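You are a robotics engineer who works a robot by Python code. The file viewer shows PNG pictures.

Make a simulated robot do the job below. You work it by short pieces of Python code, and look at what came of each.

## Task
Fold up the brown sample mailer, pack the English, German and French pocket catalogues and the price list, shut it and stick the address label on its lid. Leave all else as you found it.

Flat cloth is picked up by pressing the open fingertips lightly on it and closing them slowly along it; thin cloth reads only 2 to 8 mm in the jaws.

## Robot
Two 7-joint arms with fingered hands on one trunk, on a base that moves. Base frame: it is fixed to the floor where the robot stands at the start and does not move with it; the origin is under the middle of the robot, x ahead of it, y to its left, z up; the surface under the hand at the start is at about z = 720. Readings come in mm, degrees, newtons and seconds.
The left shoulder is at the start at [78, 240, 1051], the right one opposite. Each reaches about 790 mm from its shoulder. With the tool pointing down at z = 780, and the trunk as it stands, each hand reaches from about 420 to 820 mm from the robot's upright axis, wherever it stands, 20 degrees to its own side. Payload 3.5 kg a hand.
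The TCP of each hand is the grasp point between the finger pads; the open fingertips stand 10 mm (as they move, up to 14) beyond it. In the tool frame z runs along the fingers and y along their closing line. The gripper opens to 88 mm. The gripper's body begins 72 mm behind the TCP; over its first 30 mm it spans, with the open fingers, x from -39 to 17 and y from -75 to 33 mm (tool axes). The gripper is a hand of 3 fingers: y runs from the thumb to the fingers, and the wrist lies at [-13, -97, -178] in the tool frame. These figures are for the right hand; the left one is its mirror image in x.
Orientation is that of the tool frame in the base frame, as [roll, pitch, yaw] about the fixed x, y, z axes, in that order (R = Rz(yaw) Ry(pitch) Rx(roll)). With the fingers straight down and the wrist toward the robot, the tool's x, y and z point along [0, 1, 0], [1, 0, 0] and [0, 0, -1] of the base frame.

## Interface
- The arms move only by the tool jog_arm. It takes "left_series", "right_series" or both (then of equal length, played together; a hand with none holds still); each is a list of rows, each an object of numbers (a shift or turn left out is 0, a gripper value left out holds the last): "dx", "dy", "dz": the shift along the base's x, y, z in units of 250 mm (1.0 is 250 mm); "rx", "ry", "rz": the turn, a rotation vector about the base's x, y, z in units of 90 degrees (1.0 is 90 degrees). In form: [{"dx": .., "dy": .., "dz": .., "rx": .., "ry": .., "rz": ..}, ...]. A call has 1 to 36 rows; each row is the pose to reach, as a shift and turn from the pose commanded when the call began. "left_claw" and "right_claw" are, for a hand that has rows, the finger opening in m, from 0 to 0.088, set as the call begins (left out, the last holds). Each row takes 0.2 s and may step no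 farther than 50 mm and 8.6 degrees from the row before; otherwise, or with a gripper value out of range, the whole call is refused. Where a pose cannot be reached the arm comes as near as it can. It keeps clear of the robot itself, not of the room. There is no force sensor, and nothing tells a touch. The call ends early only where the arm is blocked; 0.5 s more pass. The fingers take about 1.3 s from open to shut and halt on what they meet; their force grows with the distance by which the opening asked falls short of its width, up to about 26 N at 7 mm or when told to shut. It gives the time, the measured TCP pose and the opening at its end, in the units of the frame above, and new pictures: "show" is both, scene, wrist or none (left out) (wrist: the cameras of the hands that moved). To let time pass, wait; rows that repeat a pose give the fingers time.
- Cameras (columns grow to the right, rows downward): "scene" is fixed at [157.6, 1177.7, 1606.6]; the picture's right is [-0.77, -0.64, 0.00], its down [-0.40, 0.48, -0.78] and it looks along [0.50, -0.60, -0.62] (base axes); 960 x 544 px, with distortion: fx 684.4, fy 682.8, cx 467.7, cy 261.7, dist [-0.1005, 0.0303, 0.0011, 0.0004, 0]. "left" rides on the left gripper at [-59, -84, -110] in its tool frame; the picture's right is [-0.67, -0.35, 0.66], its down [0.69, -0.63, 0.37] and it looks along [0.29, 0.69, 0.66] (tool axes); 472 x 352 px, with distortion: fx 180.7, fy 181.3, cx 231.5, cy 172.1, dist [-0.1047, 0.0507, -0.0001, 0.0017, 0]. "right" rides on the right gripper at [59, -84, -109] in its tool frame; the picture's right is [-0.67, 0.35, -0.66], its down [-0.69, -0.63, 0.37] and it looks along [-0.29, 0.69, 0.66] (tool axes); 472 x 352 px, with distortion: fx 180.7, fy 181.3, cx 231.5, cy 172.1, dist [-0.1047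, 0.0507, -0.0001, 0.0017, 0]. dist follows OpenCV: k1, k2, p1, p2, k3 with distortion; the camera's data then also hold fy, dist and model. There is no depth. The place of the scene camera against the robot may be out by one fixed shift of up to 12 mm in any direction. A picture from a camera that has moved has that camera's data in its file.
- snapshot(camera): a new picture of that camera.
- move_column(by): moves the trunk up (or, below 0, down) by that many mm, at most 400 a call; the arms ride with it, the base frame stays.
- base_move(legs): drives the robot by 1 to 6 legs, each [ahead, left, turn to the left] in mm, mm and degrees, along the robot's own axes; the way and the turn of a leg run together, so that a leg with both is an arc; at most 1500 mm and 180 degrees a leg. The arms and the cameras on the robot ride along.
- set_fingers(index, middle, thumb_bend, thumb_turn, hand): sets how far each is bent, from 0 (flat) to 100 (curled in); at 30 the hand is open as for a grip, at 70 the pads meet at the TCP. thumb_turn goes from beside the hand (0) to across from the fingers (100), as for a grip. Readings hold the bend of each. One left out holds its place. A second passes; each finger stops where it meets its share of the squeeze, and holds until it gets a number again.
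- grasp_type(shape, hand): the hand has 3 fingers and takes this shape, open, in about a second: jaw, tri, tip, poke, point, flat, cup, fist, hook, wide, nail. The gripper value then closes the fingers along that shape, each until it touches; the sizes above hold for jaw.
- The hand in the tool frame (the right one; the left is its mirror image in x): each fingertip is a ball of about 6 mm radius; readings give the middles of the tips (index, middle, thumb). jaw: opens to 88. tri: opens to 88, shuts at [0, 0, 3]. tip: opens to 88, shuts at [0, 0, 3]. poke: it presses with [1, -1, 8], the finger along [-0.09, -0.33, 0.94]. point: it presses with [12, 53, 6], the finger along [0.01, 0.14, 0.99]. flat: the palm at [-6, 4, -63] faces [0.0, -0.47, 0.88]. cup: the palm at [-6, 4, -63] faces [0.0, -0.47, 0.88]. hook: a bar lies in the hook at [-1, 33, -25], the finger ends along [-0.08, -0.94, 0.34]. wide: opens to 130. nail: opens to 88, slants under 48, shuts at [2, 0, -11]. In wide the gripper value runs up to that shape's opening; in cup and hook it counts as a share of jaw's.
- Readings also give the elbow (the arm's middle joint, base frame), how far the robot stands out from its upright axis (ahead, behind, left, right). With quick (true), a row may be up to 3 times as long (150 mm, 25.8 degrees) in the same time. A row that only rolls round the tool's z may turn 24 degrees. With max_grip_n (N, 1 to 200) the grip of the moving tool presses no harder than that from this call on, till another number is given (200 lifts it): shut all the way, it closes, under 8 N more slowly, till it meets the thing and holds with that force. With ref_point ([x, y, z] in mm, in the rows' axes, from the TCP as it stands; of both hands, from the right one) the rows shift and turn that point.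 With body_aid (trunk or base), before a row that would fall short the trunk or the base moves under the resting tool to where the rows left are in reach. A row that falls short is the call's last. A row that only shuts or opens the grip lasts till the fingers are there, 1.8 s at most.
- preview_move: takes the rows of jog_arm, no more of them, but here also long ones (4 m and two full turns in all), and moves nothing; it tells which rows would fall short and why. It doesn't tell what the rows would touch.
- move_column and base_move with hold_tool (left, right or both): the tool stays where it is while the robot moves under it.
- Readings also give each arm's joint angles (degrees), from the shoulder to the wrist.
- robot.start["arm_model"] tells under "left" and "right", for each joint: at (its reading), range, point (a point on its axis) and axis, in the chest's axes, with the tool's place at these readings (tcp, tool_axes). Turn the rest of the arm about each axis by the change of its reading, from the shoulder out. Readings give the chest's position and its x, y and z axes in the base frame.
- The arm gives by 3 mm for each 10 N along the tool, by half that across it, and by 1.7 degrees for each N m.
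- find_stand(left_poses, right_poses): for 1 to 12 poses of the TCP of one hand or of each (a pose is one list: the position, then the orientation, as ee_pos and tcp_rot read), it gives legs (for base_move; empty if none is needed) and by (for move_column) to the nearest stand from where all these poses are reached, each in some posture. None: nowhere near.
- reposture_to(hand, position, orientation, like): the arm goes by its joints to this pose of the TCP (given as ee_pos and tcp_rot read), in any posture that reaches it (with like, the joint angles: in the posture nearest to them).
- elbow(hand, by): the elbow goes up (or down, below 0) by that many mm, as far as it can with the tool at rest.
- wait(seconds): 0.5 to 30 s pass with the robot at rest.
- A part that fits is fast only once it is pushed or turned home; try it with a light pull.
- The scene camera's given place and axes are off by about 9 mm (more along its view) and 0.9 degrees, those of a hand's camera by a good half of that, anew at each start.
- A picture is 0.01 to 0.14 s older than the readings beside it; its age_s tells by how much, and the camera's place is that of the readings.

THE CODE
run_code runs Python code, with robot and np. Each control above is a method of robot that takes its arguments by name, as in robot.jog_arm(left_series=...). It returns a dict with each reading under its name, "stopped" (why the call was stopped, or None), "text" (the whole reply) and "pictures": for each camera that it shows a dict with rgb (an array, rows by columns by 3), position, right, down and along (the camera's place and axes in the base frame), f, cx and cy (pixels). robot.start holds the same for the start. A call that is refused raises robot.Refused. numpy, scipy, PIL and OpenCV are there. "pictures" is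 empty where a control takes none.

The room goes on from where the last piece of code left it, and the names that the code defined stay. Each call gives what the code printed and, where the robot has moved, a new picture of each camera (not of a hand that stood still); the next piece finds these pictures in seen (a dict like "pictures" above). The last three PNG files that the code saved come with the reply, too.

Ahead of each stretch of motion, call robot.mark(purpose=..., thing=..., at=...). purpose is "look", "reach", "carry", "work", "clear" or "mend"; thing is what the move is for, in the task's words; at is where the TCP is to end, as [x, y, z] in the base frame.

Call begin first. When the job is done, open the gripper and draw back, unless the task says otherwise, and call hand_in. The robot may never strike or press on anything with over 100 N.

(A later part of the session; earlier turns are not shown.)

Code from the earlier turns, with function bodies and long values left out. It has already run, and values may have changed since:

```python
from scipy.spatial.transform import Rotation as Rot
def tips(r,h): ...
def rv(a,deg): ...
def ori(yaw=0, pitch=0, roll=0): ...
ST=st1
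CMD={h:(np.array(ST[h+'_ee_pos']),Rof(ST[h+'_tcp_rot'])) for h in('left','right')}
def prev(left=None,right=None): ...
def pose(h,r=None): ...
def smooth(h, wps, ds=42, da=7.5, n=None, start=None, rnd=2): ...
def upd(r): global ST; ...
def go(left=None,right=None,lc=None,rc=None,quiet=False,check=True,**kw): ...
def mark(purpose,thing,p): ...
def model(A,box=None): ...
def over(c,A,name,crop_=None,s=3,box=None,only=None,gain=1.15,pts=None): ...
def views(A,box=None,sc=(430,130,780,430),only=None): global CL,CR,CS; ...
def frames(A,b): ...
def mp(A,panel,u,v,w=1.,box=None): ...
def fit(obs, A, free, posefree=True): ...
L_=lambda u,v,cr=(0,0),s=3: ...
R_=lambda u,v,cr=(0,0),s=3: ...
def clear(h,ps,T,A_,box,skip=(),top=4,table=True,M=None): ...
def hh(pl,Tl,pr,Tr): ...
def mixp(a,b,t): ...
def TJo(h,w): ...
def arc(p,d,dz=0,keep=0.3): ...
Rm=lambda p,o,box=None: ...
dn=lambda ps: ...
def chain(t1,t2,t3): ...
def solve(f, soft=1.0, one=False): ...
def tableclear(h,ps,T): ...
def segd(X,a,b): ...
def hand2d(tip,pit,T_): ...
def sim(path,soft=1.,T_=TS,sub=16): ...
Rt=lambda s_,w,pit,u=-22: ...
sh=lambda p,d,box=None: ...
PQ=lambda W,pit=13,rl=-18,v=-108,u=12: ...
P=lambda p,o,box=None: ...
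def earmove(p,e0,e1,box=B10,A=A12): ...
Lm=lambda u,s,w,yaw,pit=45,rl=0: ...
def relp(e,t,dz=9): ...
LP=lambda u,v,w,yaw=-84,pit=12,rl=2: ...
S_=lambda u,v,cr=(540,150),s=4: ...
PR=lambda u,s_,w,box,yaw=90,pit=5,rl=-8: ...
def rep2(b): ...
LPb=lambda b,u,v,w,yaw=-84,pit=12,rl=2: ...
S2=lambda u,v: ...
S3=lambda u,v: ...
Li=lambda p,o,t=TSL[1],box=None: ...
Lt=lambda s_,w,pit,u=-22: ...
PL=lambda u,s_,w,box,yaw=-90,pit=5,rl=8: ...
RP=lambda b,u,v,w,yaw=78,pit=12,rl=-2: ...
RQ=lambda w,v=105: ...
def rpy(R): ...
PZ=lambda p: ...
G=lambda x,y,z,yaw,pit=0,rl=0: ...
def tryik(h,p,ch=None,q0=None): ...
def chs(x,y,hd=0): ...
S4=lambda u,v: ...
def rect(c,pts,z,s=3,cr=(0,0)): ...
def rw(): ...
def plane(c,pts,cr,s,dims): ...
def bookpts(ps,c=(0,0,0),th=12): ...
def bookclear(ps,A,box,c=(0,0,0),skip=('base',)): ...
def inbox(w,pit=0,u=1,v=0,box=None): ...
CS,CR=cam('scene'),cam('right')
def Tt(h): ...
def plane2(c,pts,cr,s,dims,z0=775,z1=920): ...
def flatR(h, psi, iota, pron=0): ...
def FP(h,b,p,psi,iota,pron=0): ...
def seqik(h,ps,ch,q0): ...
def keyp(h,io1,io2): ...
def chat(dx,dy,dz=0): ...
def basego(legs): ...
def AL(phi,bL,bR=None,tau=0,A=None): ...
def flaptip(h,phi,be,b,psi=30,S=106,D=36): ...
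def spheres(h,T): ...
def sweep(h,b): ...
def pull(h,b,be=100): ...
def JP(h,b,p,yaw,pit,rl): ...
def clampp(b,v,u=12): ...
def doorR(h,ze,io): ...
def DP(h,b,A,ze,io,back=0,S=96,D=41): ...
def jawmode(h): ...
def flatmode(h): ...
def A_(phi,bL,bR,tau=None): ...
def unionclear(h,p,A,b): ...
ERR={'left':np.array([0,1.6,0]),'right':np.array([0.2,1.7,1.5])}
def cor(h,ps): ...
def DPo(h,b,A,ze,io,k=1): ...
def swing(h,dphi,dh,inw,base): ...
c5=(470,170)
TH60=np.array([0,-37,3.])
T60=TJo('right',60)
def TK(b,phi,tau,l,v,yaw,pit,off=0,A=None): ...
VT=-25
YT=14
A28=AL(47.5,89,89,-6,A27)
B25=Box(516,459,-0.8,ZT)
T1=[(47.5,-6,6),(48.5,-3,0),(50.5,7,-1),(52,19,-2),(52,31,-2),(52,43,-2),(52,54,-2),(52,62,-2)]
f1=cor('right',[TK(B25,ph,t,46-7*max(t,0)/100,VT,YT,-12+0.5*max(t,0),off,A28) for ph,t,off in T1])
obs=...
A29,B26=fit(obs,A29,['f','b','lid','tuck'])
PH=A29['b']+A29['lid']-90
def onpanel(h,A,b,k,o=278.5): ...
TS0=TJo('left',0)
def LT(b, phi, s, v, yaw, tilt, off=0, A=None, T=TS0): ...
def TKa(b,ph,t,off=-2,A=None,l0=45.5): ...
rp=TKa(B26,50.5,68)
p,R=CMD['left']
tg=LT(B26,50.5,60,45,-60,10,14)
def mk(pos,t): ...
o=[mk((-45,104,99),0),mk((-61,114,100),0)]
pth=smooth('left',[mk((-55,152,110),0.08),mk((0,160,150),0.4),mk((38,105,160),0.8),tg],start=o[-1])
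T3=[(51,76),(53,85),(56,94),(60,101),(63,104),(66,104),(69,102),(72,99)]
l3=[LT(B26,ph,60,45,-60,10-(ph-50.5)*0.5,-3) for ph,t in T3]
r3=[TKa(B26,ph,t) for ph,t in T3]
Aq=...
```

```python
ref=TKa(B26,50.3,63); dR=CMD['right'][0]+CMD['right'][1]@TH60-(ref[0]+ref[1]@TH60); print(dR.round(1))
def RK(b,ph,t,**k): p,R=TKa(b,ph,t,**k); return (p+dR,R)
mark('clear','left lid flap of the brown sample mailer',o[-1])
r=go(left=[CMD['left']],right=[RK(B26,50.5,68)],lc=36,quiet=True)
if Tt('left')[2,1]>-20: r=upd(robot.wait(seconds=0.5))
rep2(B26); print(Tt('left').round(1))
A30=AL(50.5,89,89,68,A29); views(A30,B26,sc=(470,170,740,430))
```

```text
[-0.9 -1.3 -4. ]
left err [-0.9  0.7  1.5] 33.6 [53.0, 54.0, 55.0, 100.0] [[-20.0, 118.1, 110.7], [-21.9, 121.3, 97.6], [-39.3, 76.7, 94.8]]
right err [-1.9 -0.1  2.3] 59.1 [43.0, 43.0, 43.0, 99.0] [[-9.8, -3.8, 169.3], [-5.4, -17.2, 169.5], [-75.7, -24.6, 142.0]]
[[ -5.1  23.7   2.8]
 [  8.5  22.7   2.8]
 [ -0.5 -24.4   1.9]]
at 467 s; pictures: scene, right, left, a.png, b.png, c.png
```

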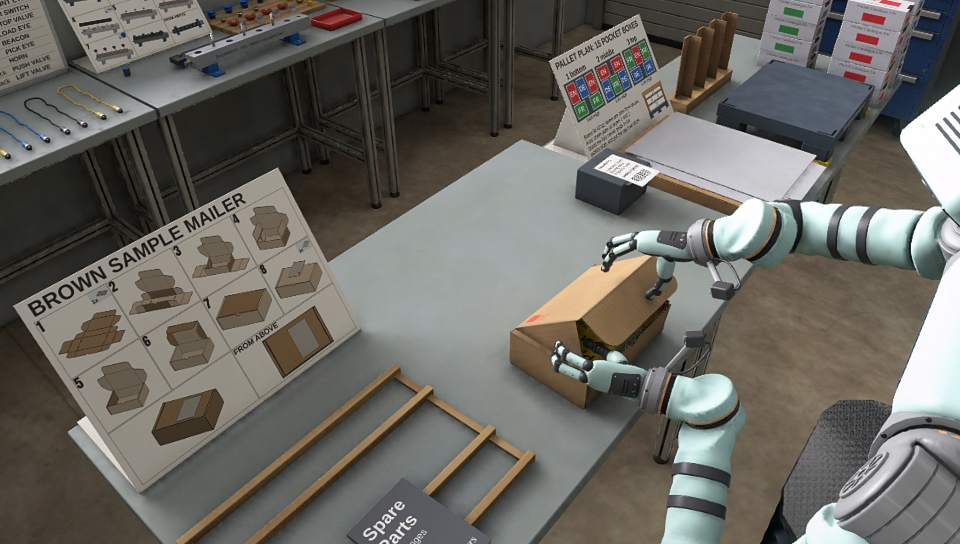

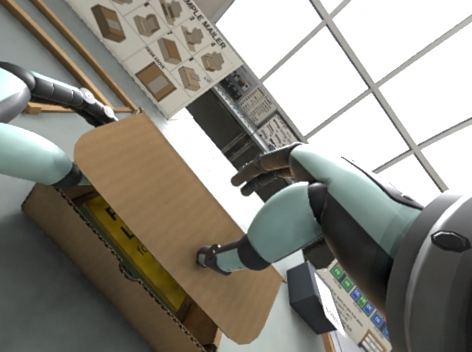

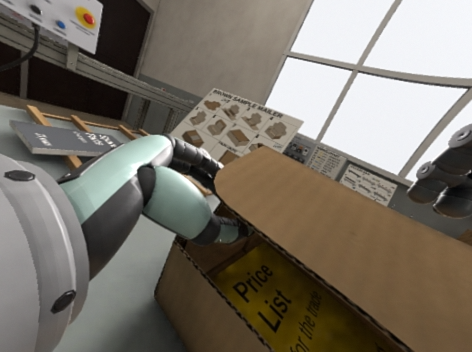

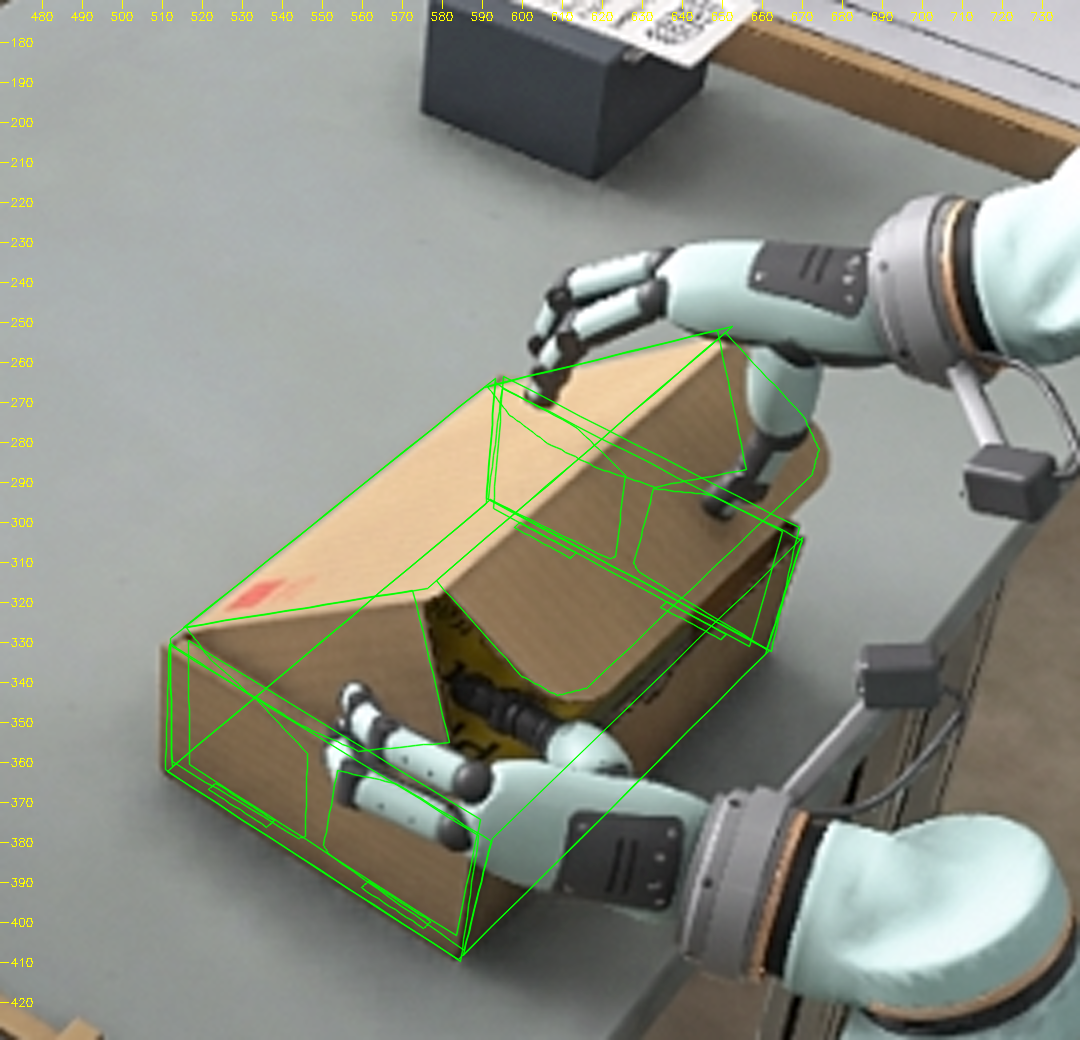

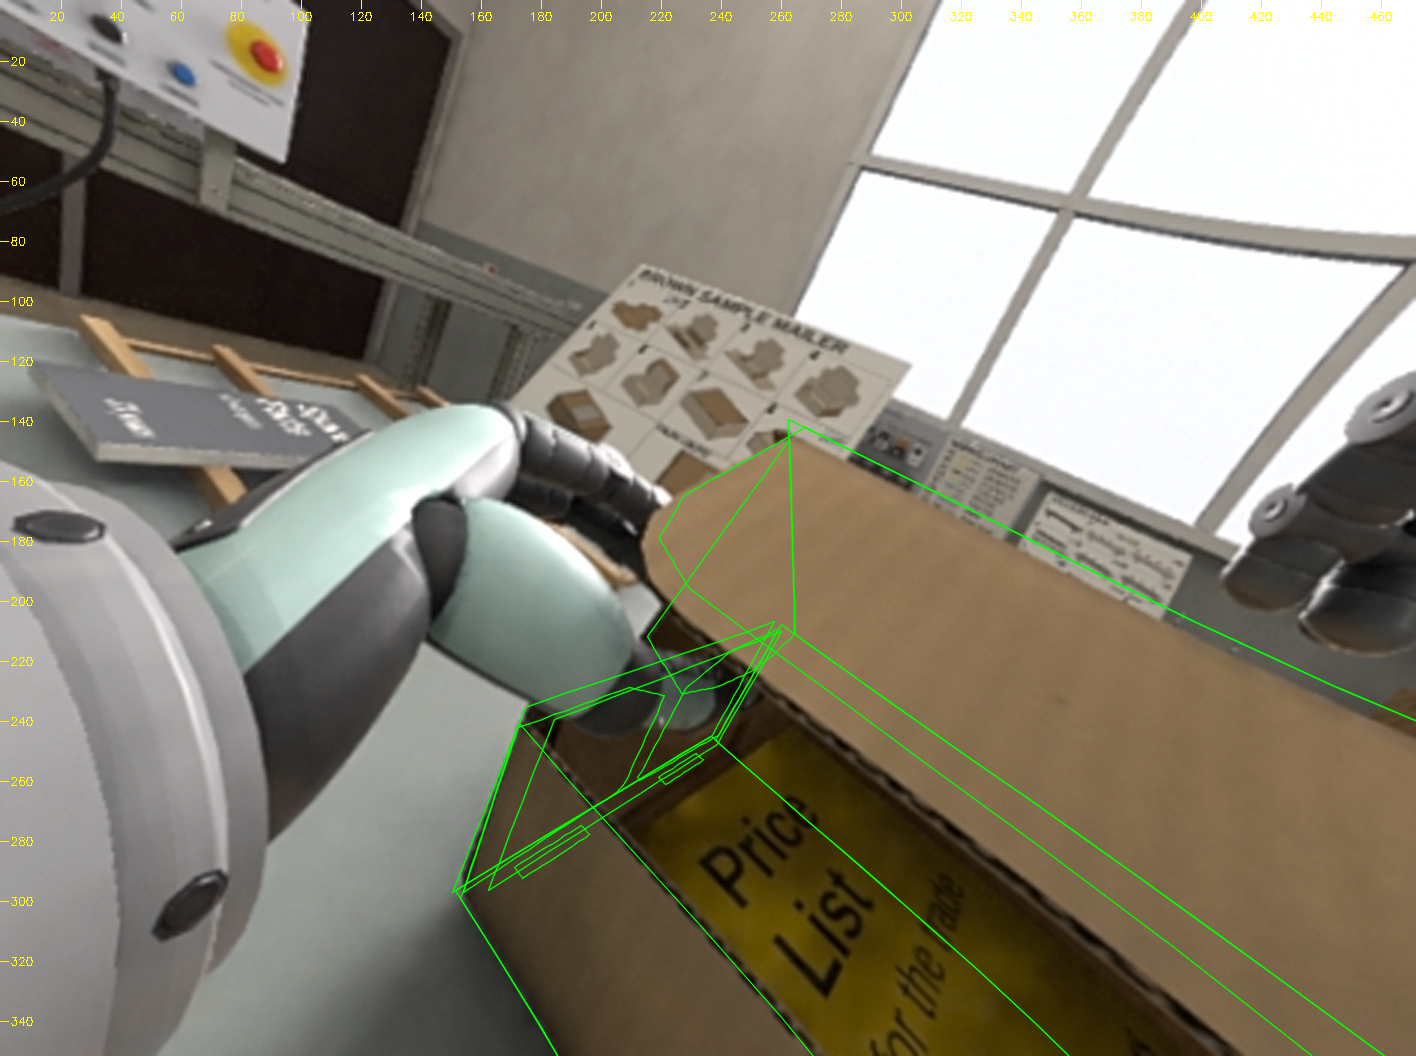

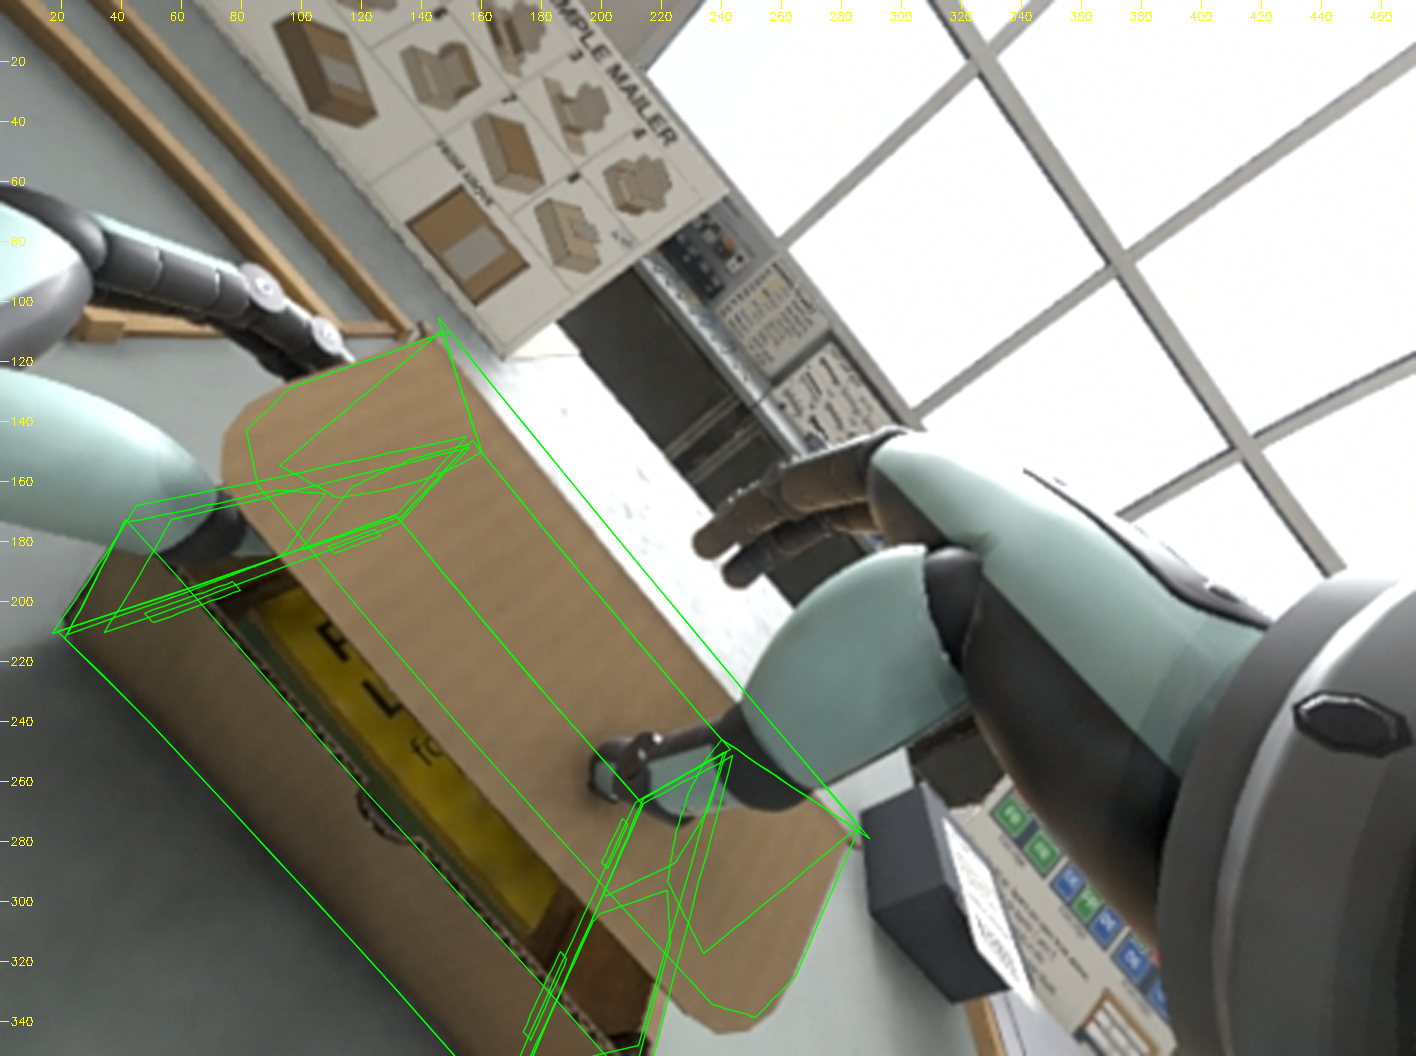

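```python
A30=AL(52.5,89,89,61,A29)
tg=LT(B26,52.5,60,32,-60,10,12)
pth=smooth('left',[mk((-55,152,108),0.08),mk((0,160,150),0.4),mk((38,100,158),0.8),tg],start=o[-1])
print([clear('left',q,TJo('left',36),A30,B26,top=1)[0] for q in o+pth[:4]],min(clear('left',q,TS0,A30,B26,top=1)[0][0] for q in pth),min(hh(q,TJo('left',20),pose('right'),T60)[0] for q in pth))
t=prev(left=o+pth); assert t.startswith('every'),t
r=go(left=o+pth[:2],quiet=True)
mark('reach','lid of the brown sample mailer',tg)
r=go(left=pth[2:],lc=0,quiet=True); rep2(B26); print(Tt('left').round(1),ST['left_joint angles'])
views(A30,B26,sc=(470,170,740,430))
```

```text
[(12.9, 'lfL', 'th7'), (12.1, 'lfL', 'th7'), (10.2, 'lfL', 'th7'), (20.8, 'lfL', 'th7'), (26.4, 'lfL', 'th7'), (30.9, 'lfL', 'th7')] 12.5 47.1
left err [-0.8 -1.2  0.3] 0.0 [72.0, 71.0, 70.0, 100.0] [[32.2, 31.0, 126.8], [46.7, 35.6, 123.0], [40.2, 30.8, 127.7]]
right err [-1.7  1.8  1.6] 58.6 [43.0, 43.0, 44.0, 99.0] [[-9.5, -1.9, 168.6], [-5.1, -15.4, 168.8], [-72.7, -21.4, 142.0]]
[[-4.8 -1.8  2.2]
 [10.5  1.7  3.5]
 [ 1.8  2.2 -0.1]] [106.1, 47.7, -80.7, 78.1, 132.7, -67.5, 5.7]
at 473 s; pictures: scene, left, a.png, b.png, c.png
```

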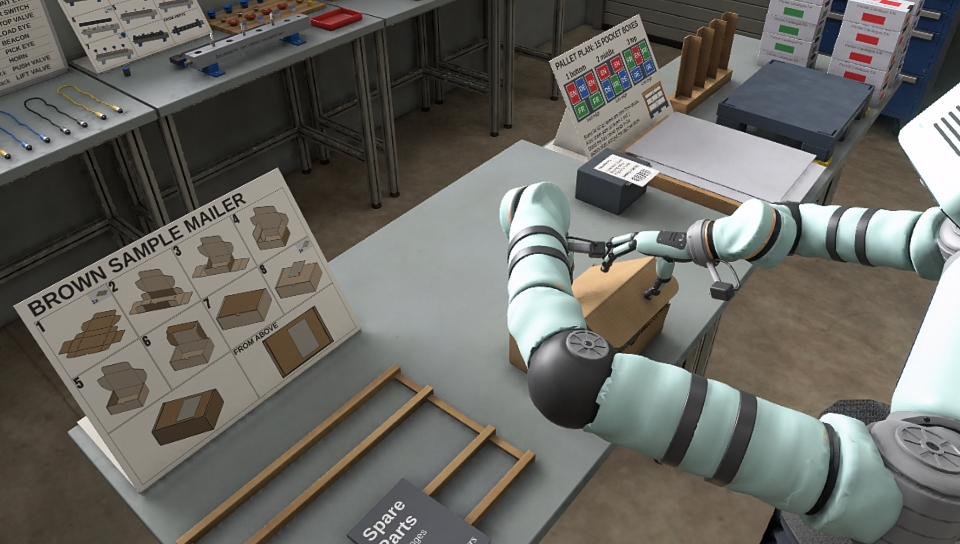

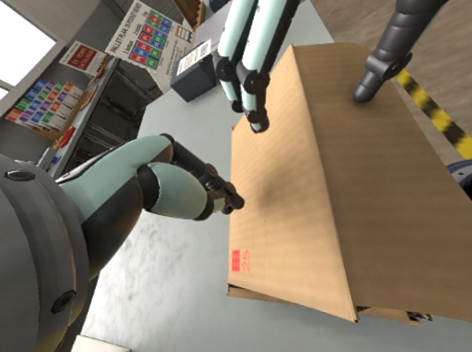

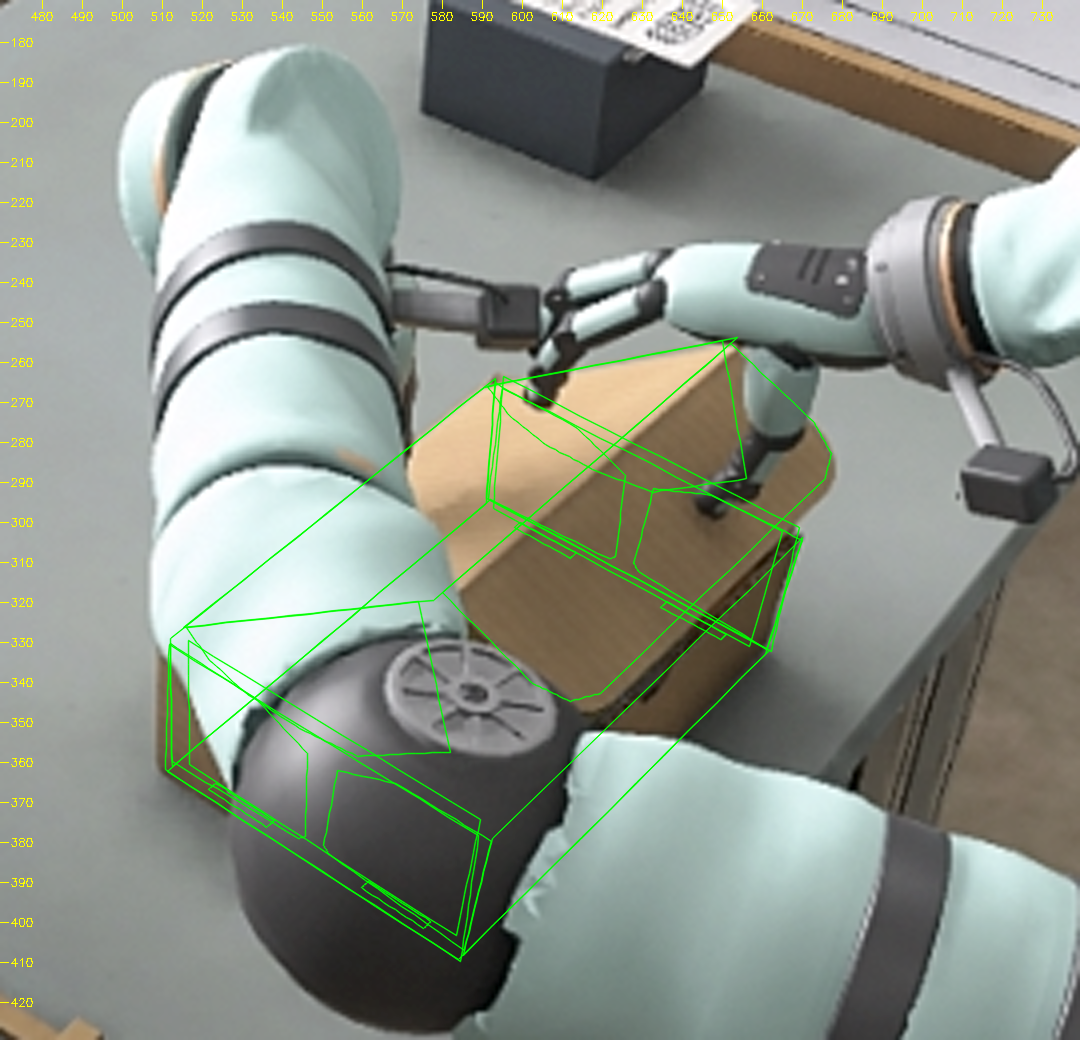

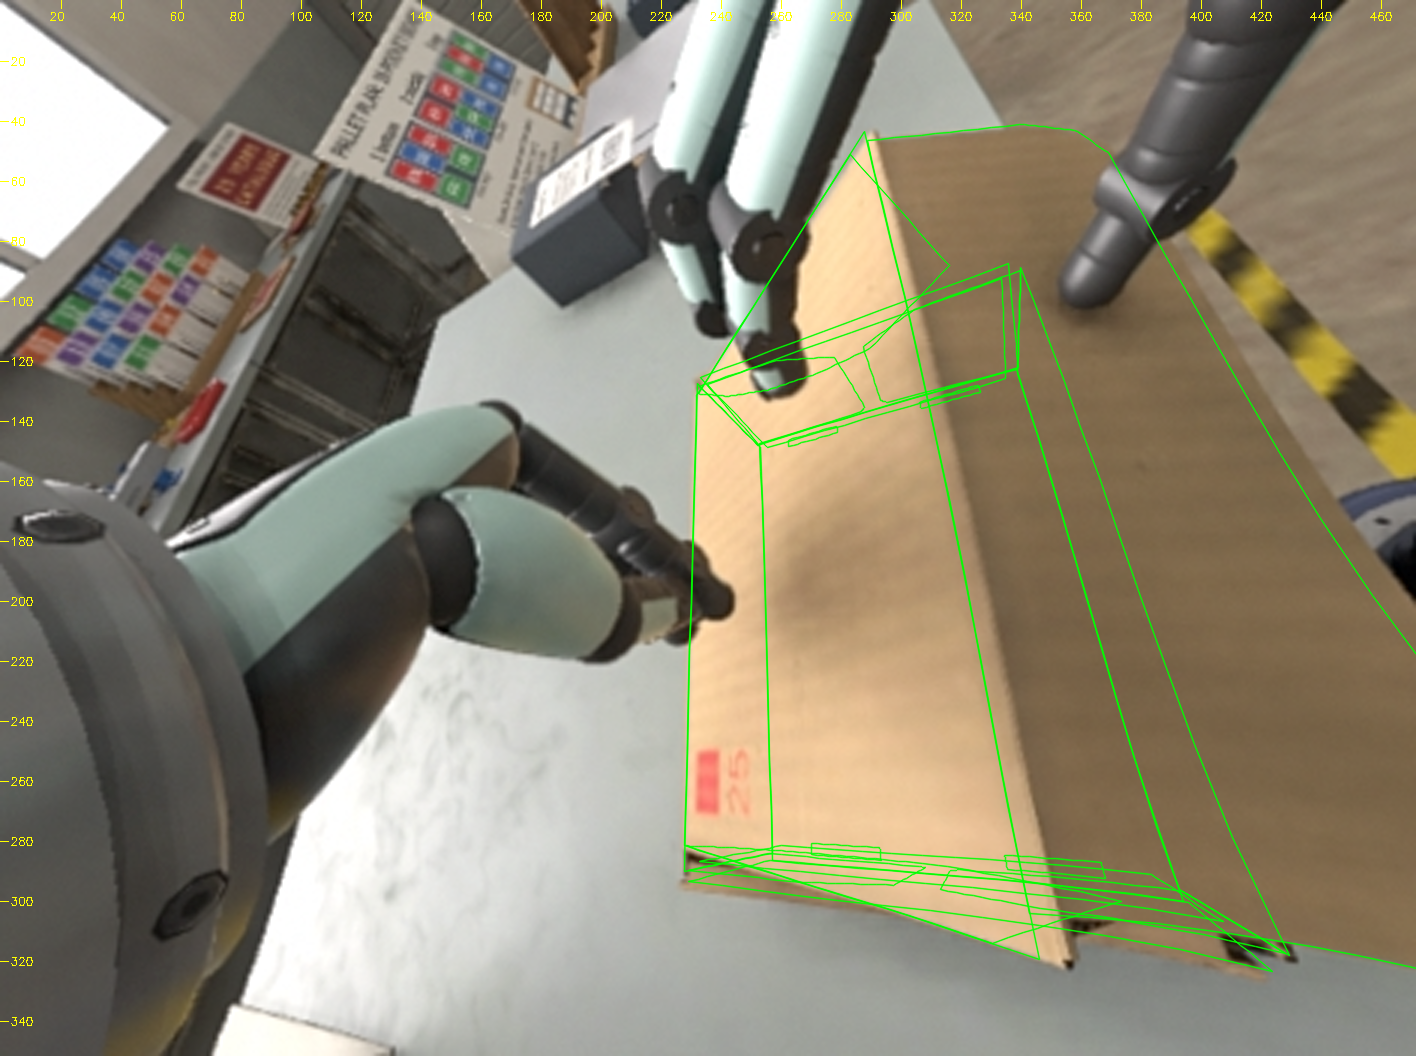

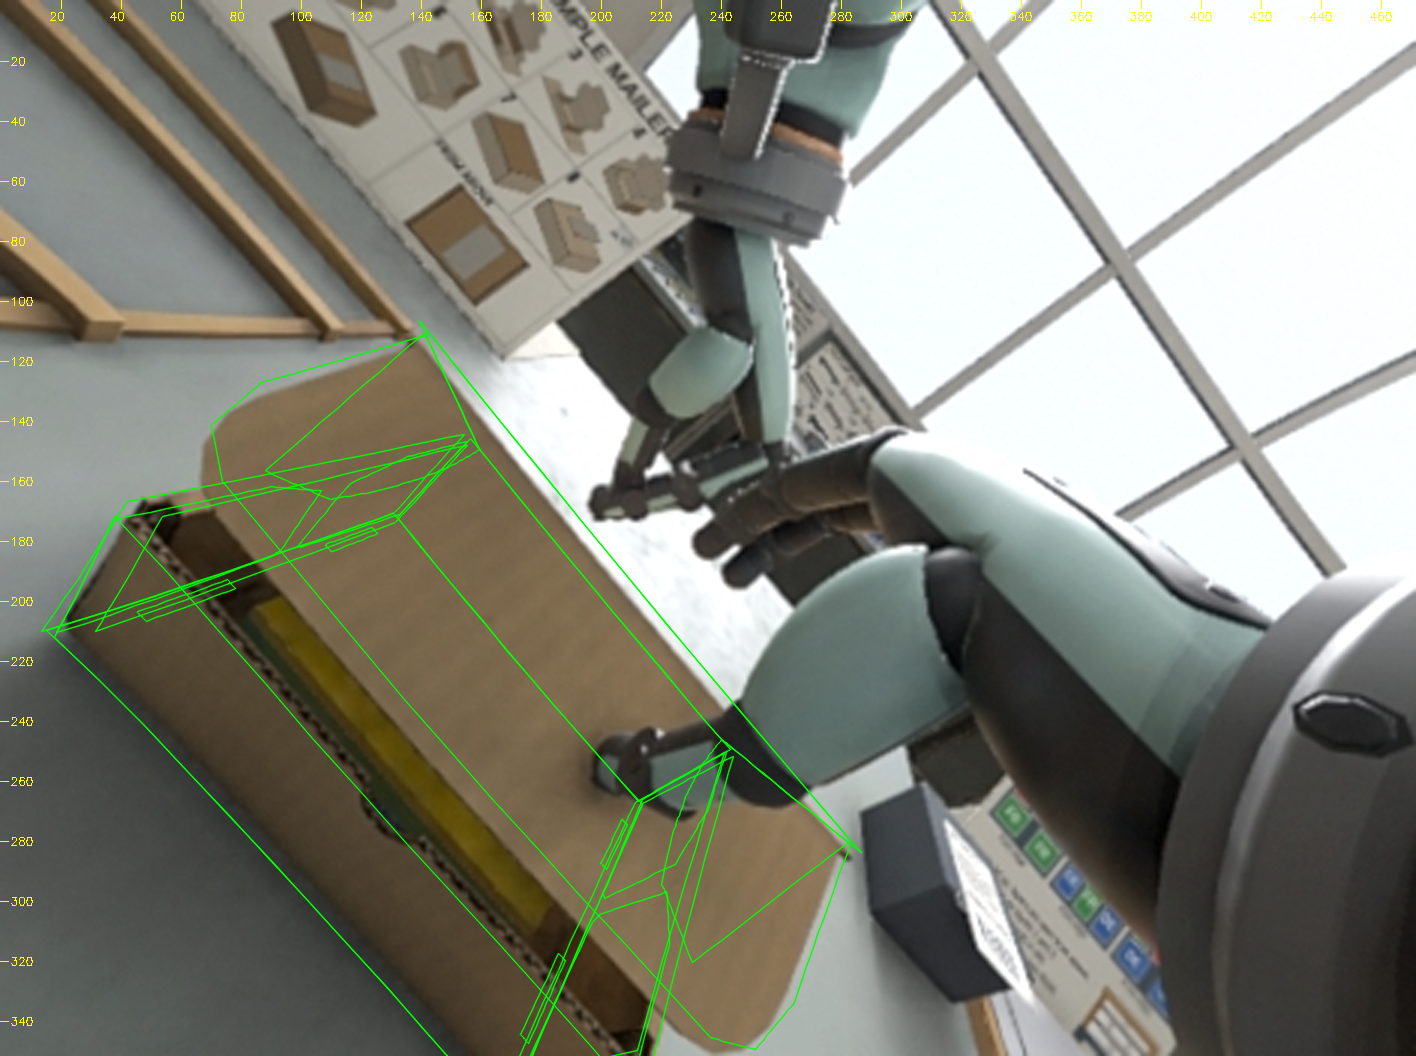

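```python
obs=[(*S_(163,775,c5,4),'base',(71,110)),(*S_(801,540,c5,4),'f',(-139.5,-107)),(*S_(735,345,c5,4),'lid',(278.5,-99)),
(*S_(640,667,c5,4),'tuck',(340,-76),(340,76)),(*S_(790,524,c5,4),'tuck',(340,-76),(340,76)),
(*L_(1070,965),'lid',(278.5,99)),(*L_(876,131),'lid',(278.5,-99)),(*L_(1296,958),'f',(-139.5,107)),(*L_(1250,390),'tuck',(340,-76),(340,76)),(*L_(687,850),'lid',(140.5,99)),(*L_(699,390),'lid',(140.5,-99)),
(*R_(420,335),'lid',(278.5,99)),(*R_(850,860),'lid',(278.5,-99)),(*R_(130,518),'f',(-139.5,107)),(*R_(280,600),'tuck',(340,-76),(340,76)),(*R_(580,940),'tuck',(340,-76),(340,76)),(*R_(62,628),'base',(-71,110)),(*R_(520,985),'f',(-139.5,-107),(-139.5,107))]
B=B26
A30,B27=fit(obs,A30,['f','b','lid','tuck']); PH=A30['b']+A30['lid']-90; print(PH)
print(onpanel('right',A30,B27,'tuck')[2],onpanel('left',A30,B27,'lid',140.5)); rep2(B27)
```

```text
shift [1.8 0.  0.1] pose [520.2 452.6 783. ] -3.3 {'f': np.float64(83.9), 'b': np.float64(89.7), 'lid': np.float64(54.0), 'tuck': np.float64(60.8)} res [2.8 1.1 2.8 0.3 0.  0.6 0.9 0.5 0.4 1.4 2.5 4.2 1.2 3.1 1.5 1.6 1.3 2.3]
53.719368350036206
[35.7, -21.4, -5.1] [[66.4, 30.9, -21.1], [52.3, 35.5, -26.7], [60.5, 30.7, -26.6]]
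left err [-0.8 -1.2  0.3] 0.0 [72.0, 71.0, 70.0, 100.0] [[30.4, 30.9, 126.8], [44.9, 35.5, 123.0], [38.4, 30.7, 127.7]]
right err [-1.7  1.8  1.6] 58.6 [43.0, 43.0, 44.0, 99.0] [[-11.3, -2.0, 168.6], [-7.0, -15.5, 168.8], [-74.5, -21.4, 142.0]]
at 473 s; pictures: none, as the robot has not moved
```

```python
print(A30)
views(A30,B27)
```

```text
{'f': np.float64(83.87407559026458), 'b': np.float64(89.70040142603717), 'lid': np.float64(54.018966923999024), 'feR': 90, 'beR': 90, 'oR': 90, 'iR': 180, 'feL': 90, 'beL': 90, 'oL': 90, 'iL': 180, 'lfL': 89, 'lfR': 89, 'tuck': np.float64(60.80122749903149)}
at 473 s; pictures: a.png, b.png, c.png
```

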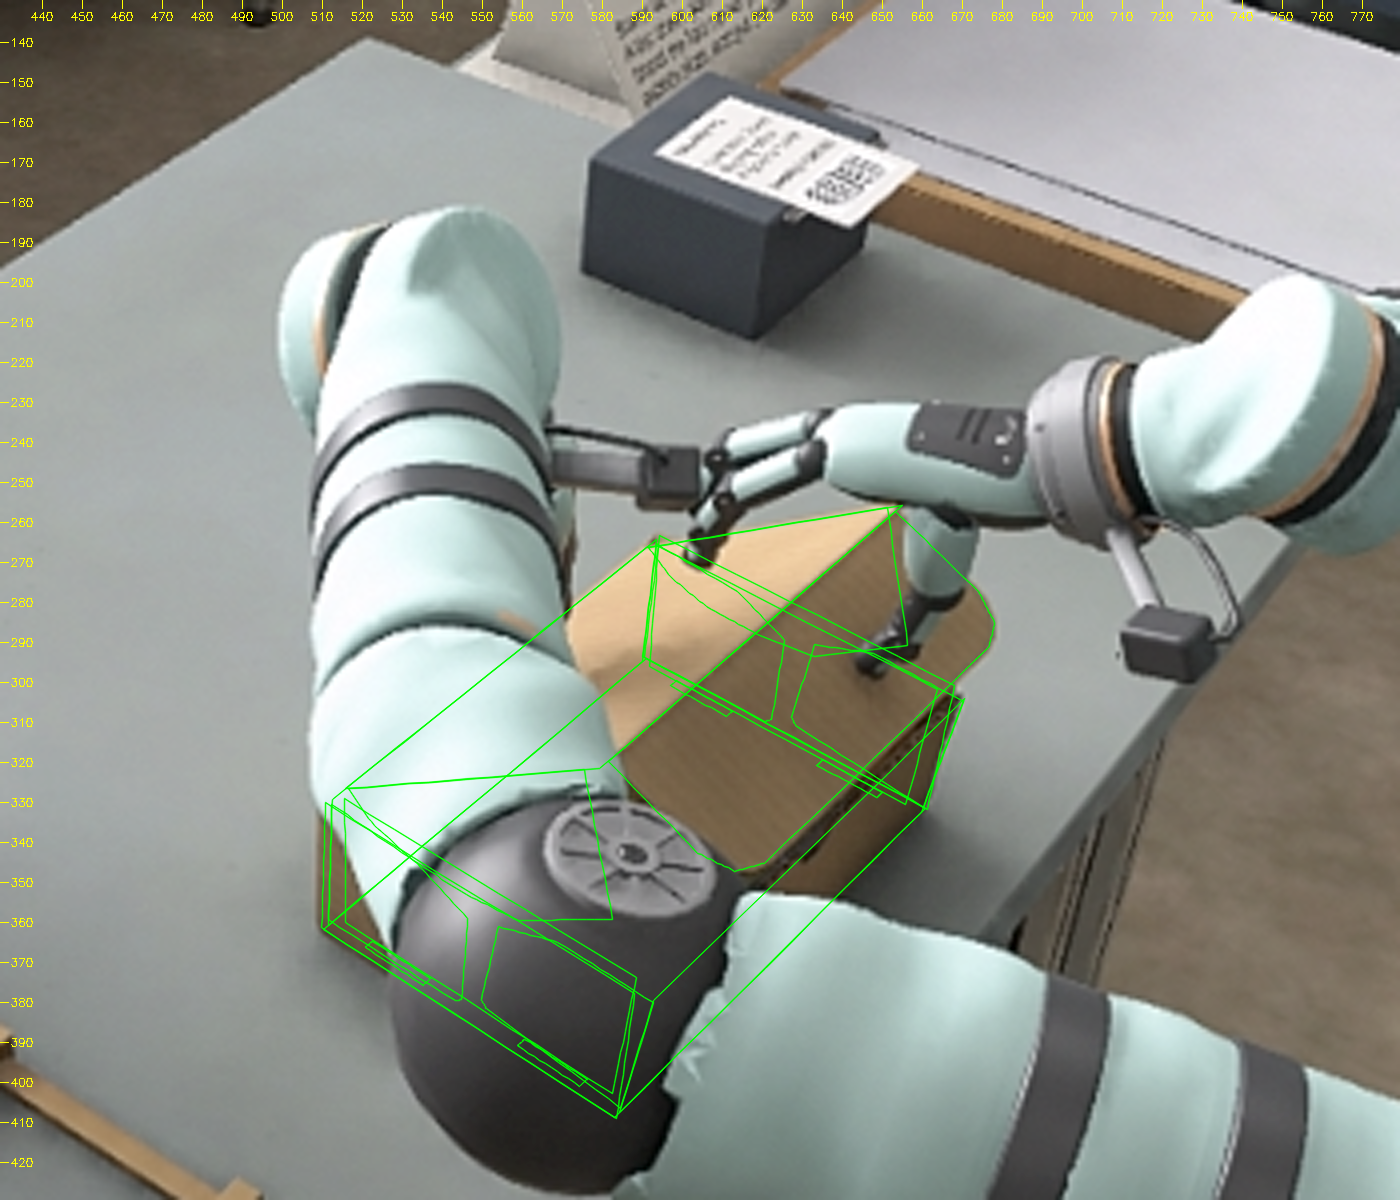

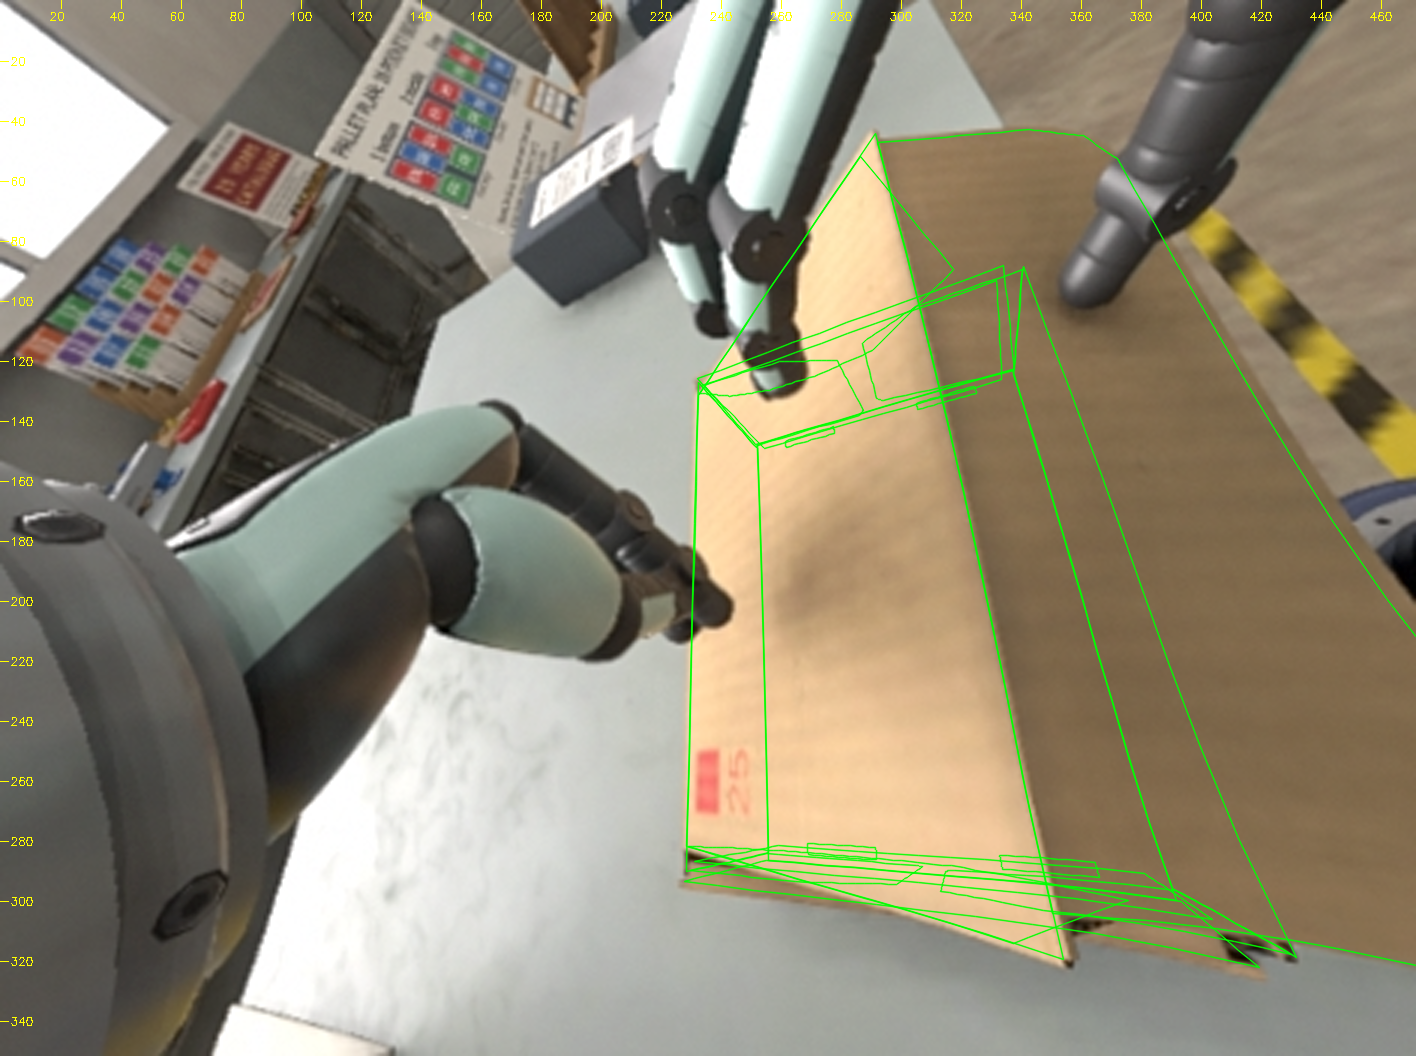

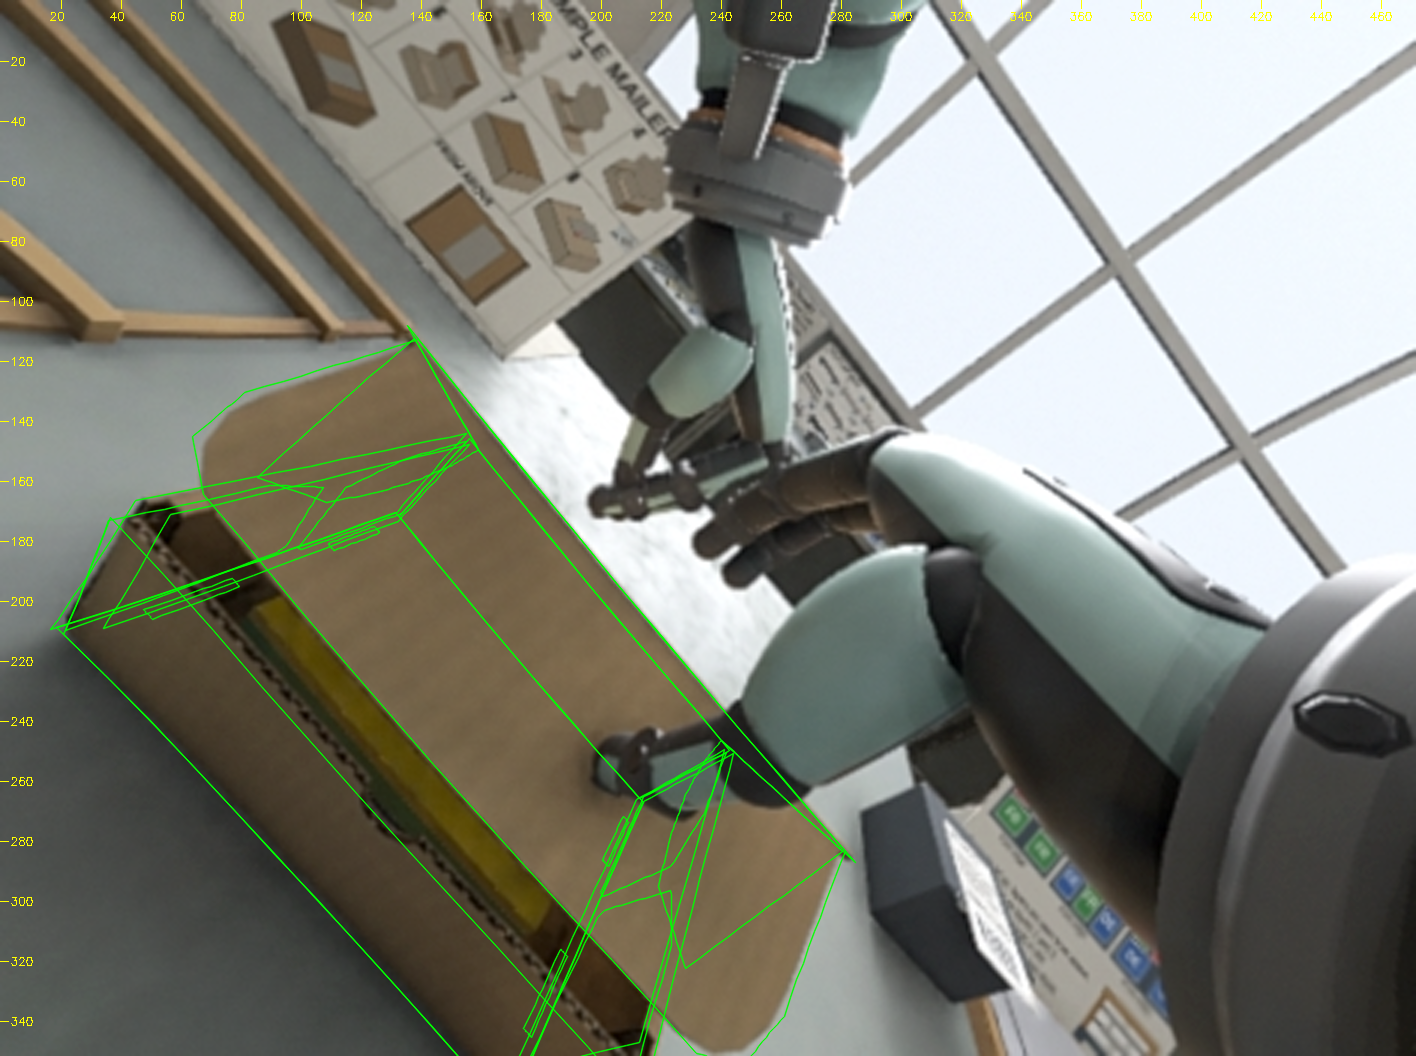

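```python
print(rep2(B27))
print(onpanel('right',A30,B27,'tuck'), onpanel('left',A30,B27,'lid',140.5))
ph0,t0=53.7,60.8
for l0 in (40,42,45.5):
    p,R=TKa(B27,ph0,t0,A=A30,l0=l0)
    print(l0,'model thumb',B27.L(p+R@TH60).round(1),'cmd thumb',B27.L(CMD['right'][0]+CMD['right'][1]@TH60).round(1),'meas',B27.L(tips(ST,'right')[2]).round(1), np.degrees(Rot.from_matrix(R@CMD['right'][1].T).magnitude()).round(1))
print(TH60,Tt('right'))
for ph,t in [(53.7,60.8),(54,75),(55,85),(57,94),(60,101),(63,104),(66,104),(69,102),(72,99),(80,92),(90,88)]:
    Aq=AL(ph,89,89,t,A30)
    print(ph,t,'hinge',B27.L(mp(Aq,'tuck',278.5,0,0,B27)).round(1),'tip out',B27.L(mp(Aq,'tuck',340,0,0,B27)).round(1),'thumb',B27.L(mp(Aq,'tuck',278.5+40-7*t/100,-23,-6.5,B27)).round(1))
print({k:B27.L(P).round(1).tolist() for k,P in model(A30,B27).items() if k in('f','front','b','back')})
print(list(model(A30,B27)))
```

```text
left err [-0.8 -1.2  0.3] 0.0 [72.0, 71.0, 70.0, 100.0] [[30.4, 30.9, 126.8], [44.9, 35.5, 123.0], [38.4, 30.7, 127.7]]
right err [-1.7  1.8  1.6] 58.6 [43.0, 43.0, 44.0, 99.0] [[-11.3, -2.0, 168.6], [-7.0, -15.5, 168.8], [-74.5, -21.4, 142.0]]
None
[[-32.8, -2.0, -3.1], [-36.9, -15.5, -1.5], [35.7, -21.4, -5.1]] [[66.4, 30.9, -21.1], [52.3, 35.5, -26.7], [60.5, 30.7, -26.6]]
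40 model thumb [-74.7 -23.  142.4] cmd thumb [-73.5 -24.3 139.6] meas [-74.5 -21.4 142. ] 3.6
42 model thumb [-76.5 -23.  141.5] cmd thumb [-73.5 -24.3 139.6] meas [-74.5 -21.4 142. ] 3.6
45.5 model thumb [-79.7 -23.  140.1] cmd thumb [-73.5 -24.3 139.6] meas [-74.5 -21.4 142. ] 3.6
[  0. -37.   3.] [[  4.7  35.2   2.9]
 [ -9.4  36.3   3.1]
 [  0.8 -35.9   2.5]]
53.7 60.8 hinge [-40.3   0.  153.1] tip out [-96.2   0.  127.6] thumb [-75.5 -23.  144.2]
54 75 hinge [-40.9  -0.  152.4] tip out [-88.7  -0.  113.7] thumb [-72.  -23.  135.6]
55 85 hinge [-42.4   0.  150.3] tip out [-82.   -0.  103.2] thumb [-69.3 -23.  128.4]
57 94 hinge [-45.2  -0.  146.1] tip out [-75.1  -0.   92.4] thumb [-67.1 -23.  120.1]
60 101 hinge [-49.1  -0.  139.8] tip out [-69.1   0.   81.7] thumb [-66.  -23.  110.8]
63 104 hinge [-52.6  -0.  133.4] tip out [-66.4   0.   73.5] thumb [-66.3 -23.  103. ]
66 104 hinge [-55.7  -0.  126.8] tip out [-66.4  -0.   66.2] thumb [-67.8 -23.   95.7]
69 102 hinge [-58.5  -0.  120.1] tip out [-68.1  -0.   59.4] thumb [-70.  -23.   88.7]
72 99 hinge [-60.9   0.  113.3] tip out [-70.5   0.   52.6] thumb [-72.5 -23.   81.7]
80 92 hinge [-65.5  -0.   94.6] tip out [-74.1  -0.   33.7] thumb [-76.6 -23.   62.3]
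90 88 hinge [-67.6  -0.   70.5] tip out [-69.8  -0.    9.1] thumb [-75.3 -23.   36.9]
{'f': [[-71.0, -107.0, 1.0], [-78.3, -107.0, 69.1], [-78.3, 107.0, 69.1], [-71.0, 107.0, 1.0], [-71.0, -107.0, 1.0]], 'b': [[71.0, -107.0, 1.0], [71.4, -107.0, 70.5], [71.4, 107.0, 70.5], [71.0, 107.0, 1.0], [71.0, -107.0, 1.0]]}
['base', 'f', 'b', 'lid', 'tuck', 'feL', 'beL', 'lfL', 'oL', 'iL', 'sL1', 'sL-1', 'feR', 'beR', 'lfR', 'oR', 'iR', 'sR1', 'sR-1']
at 473 s; pictures: none, as the robot has not moved
```

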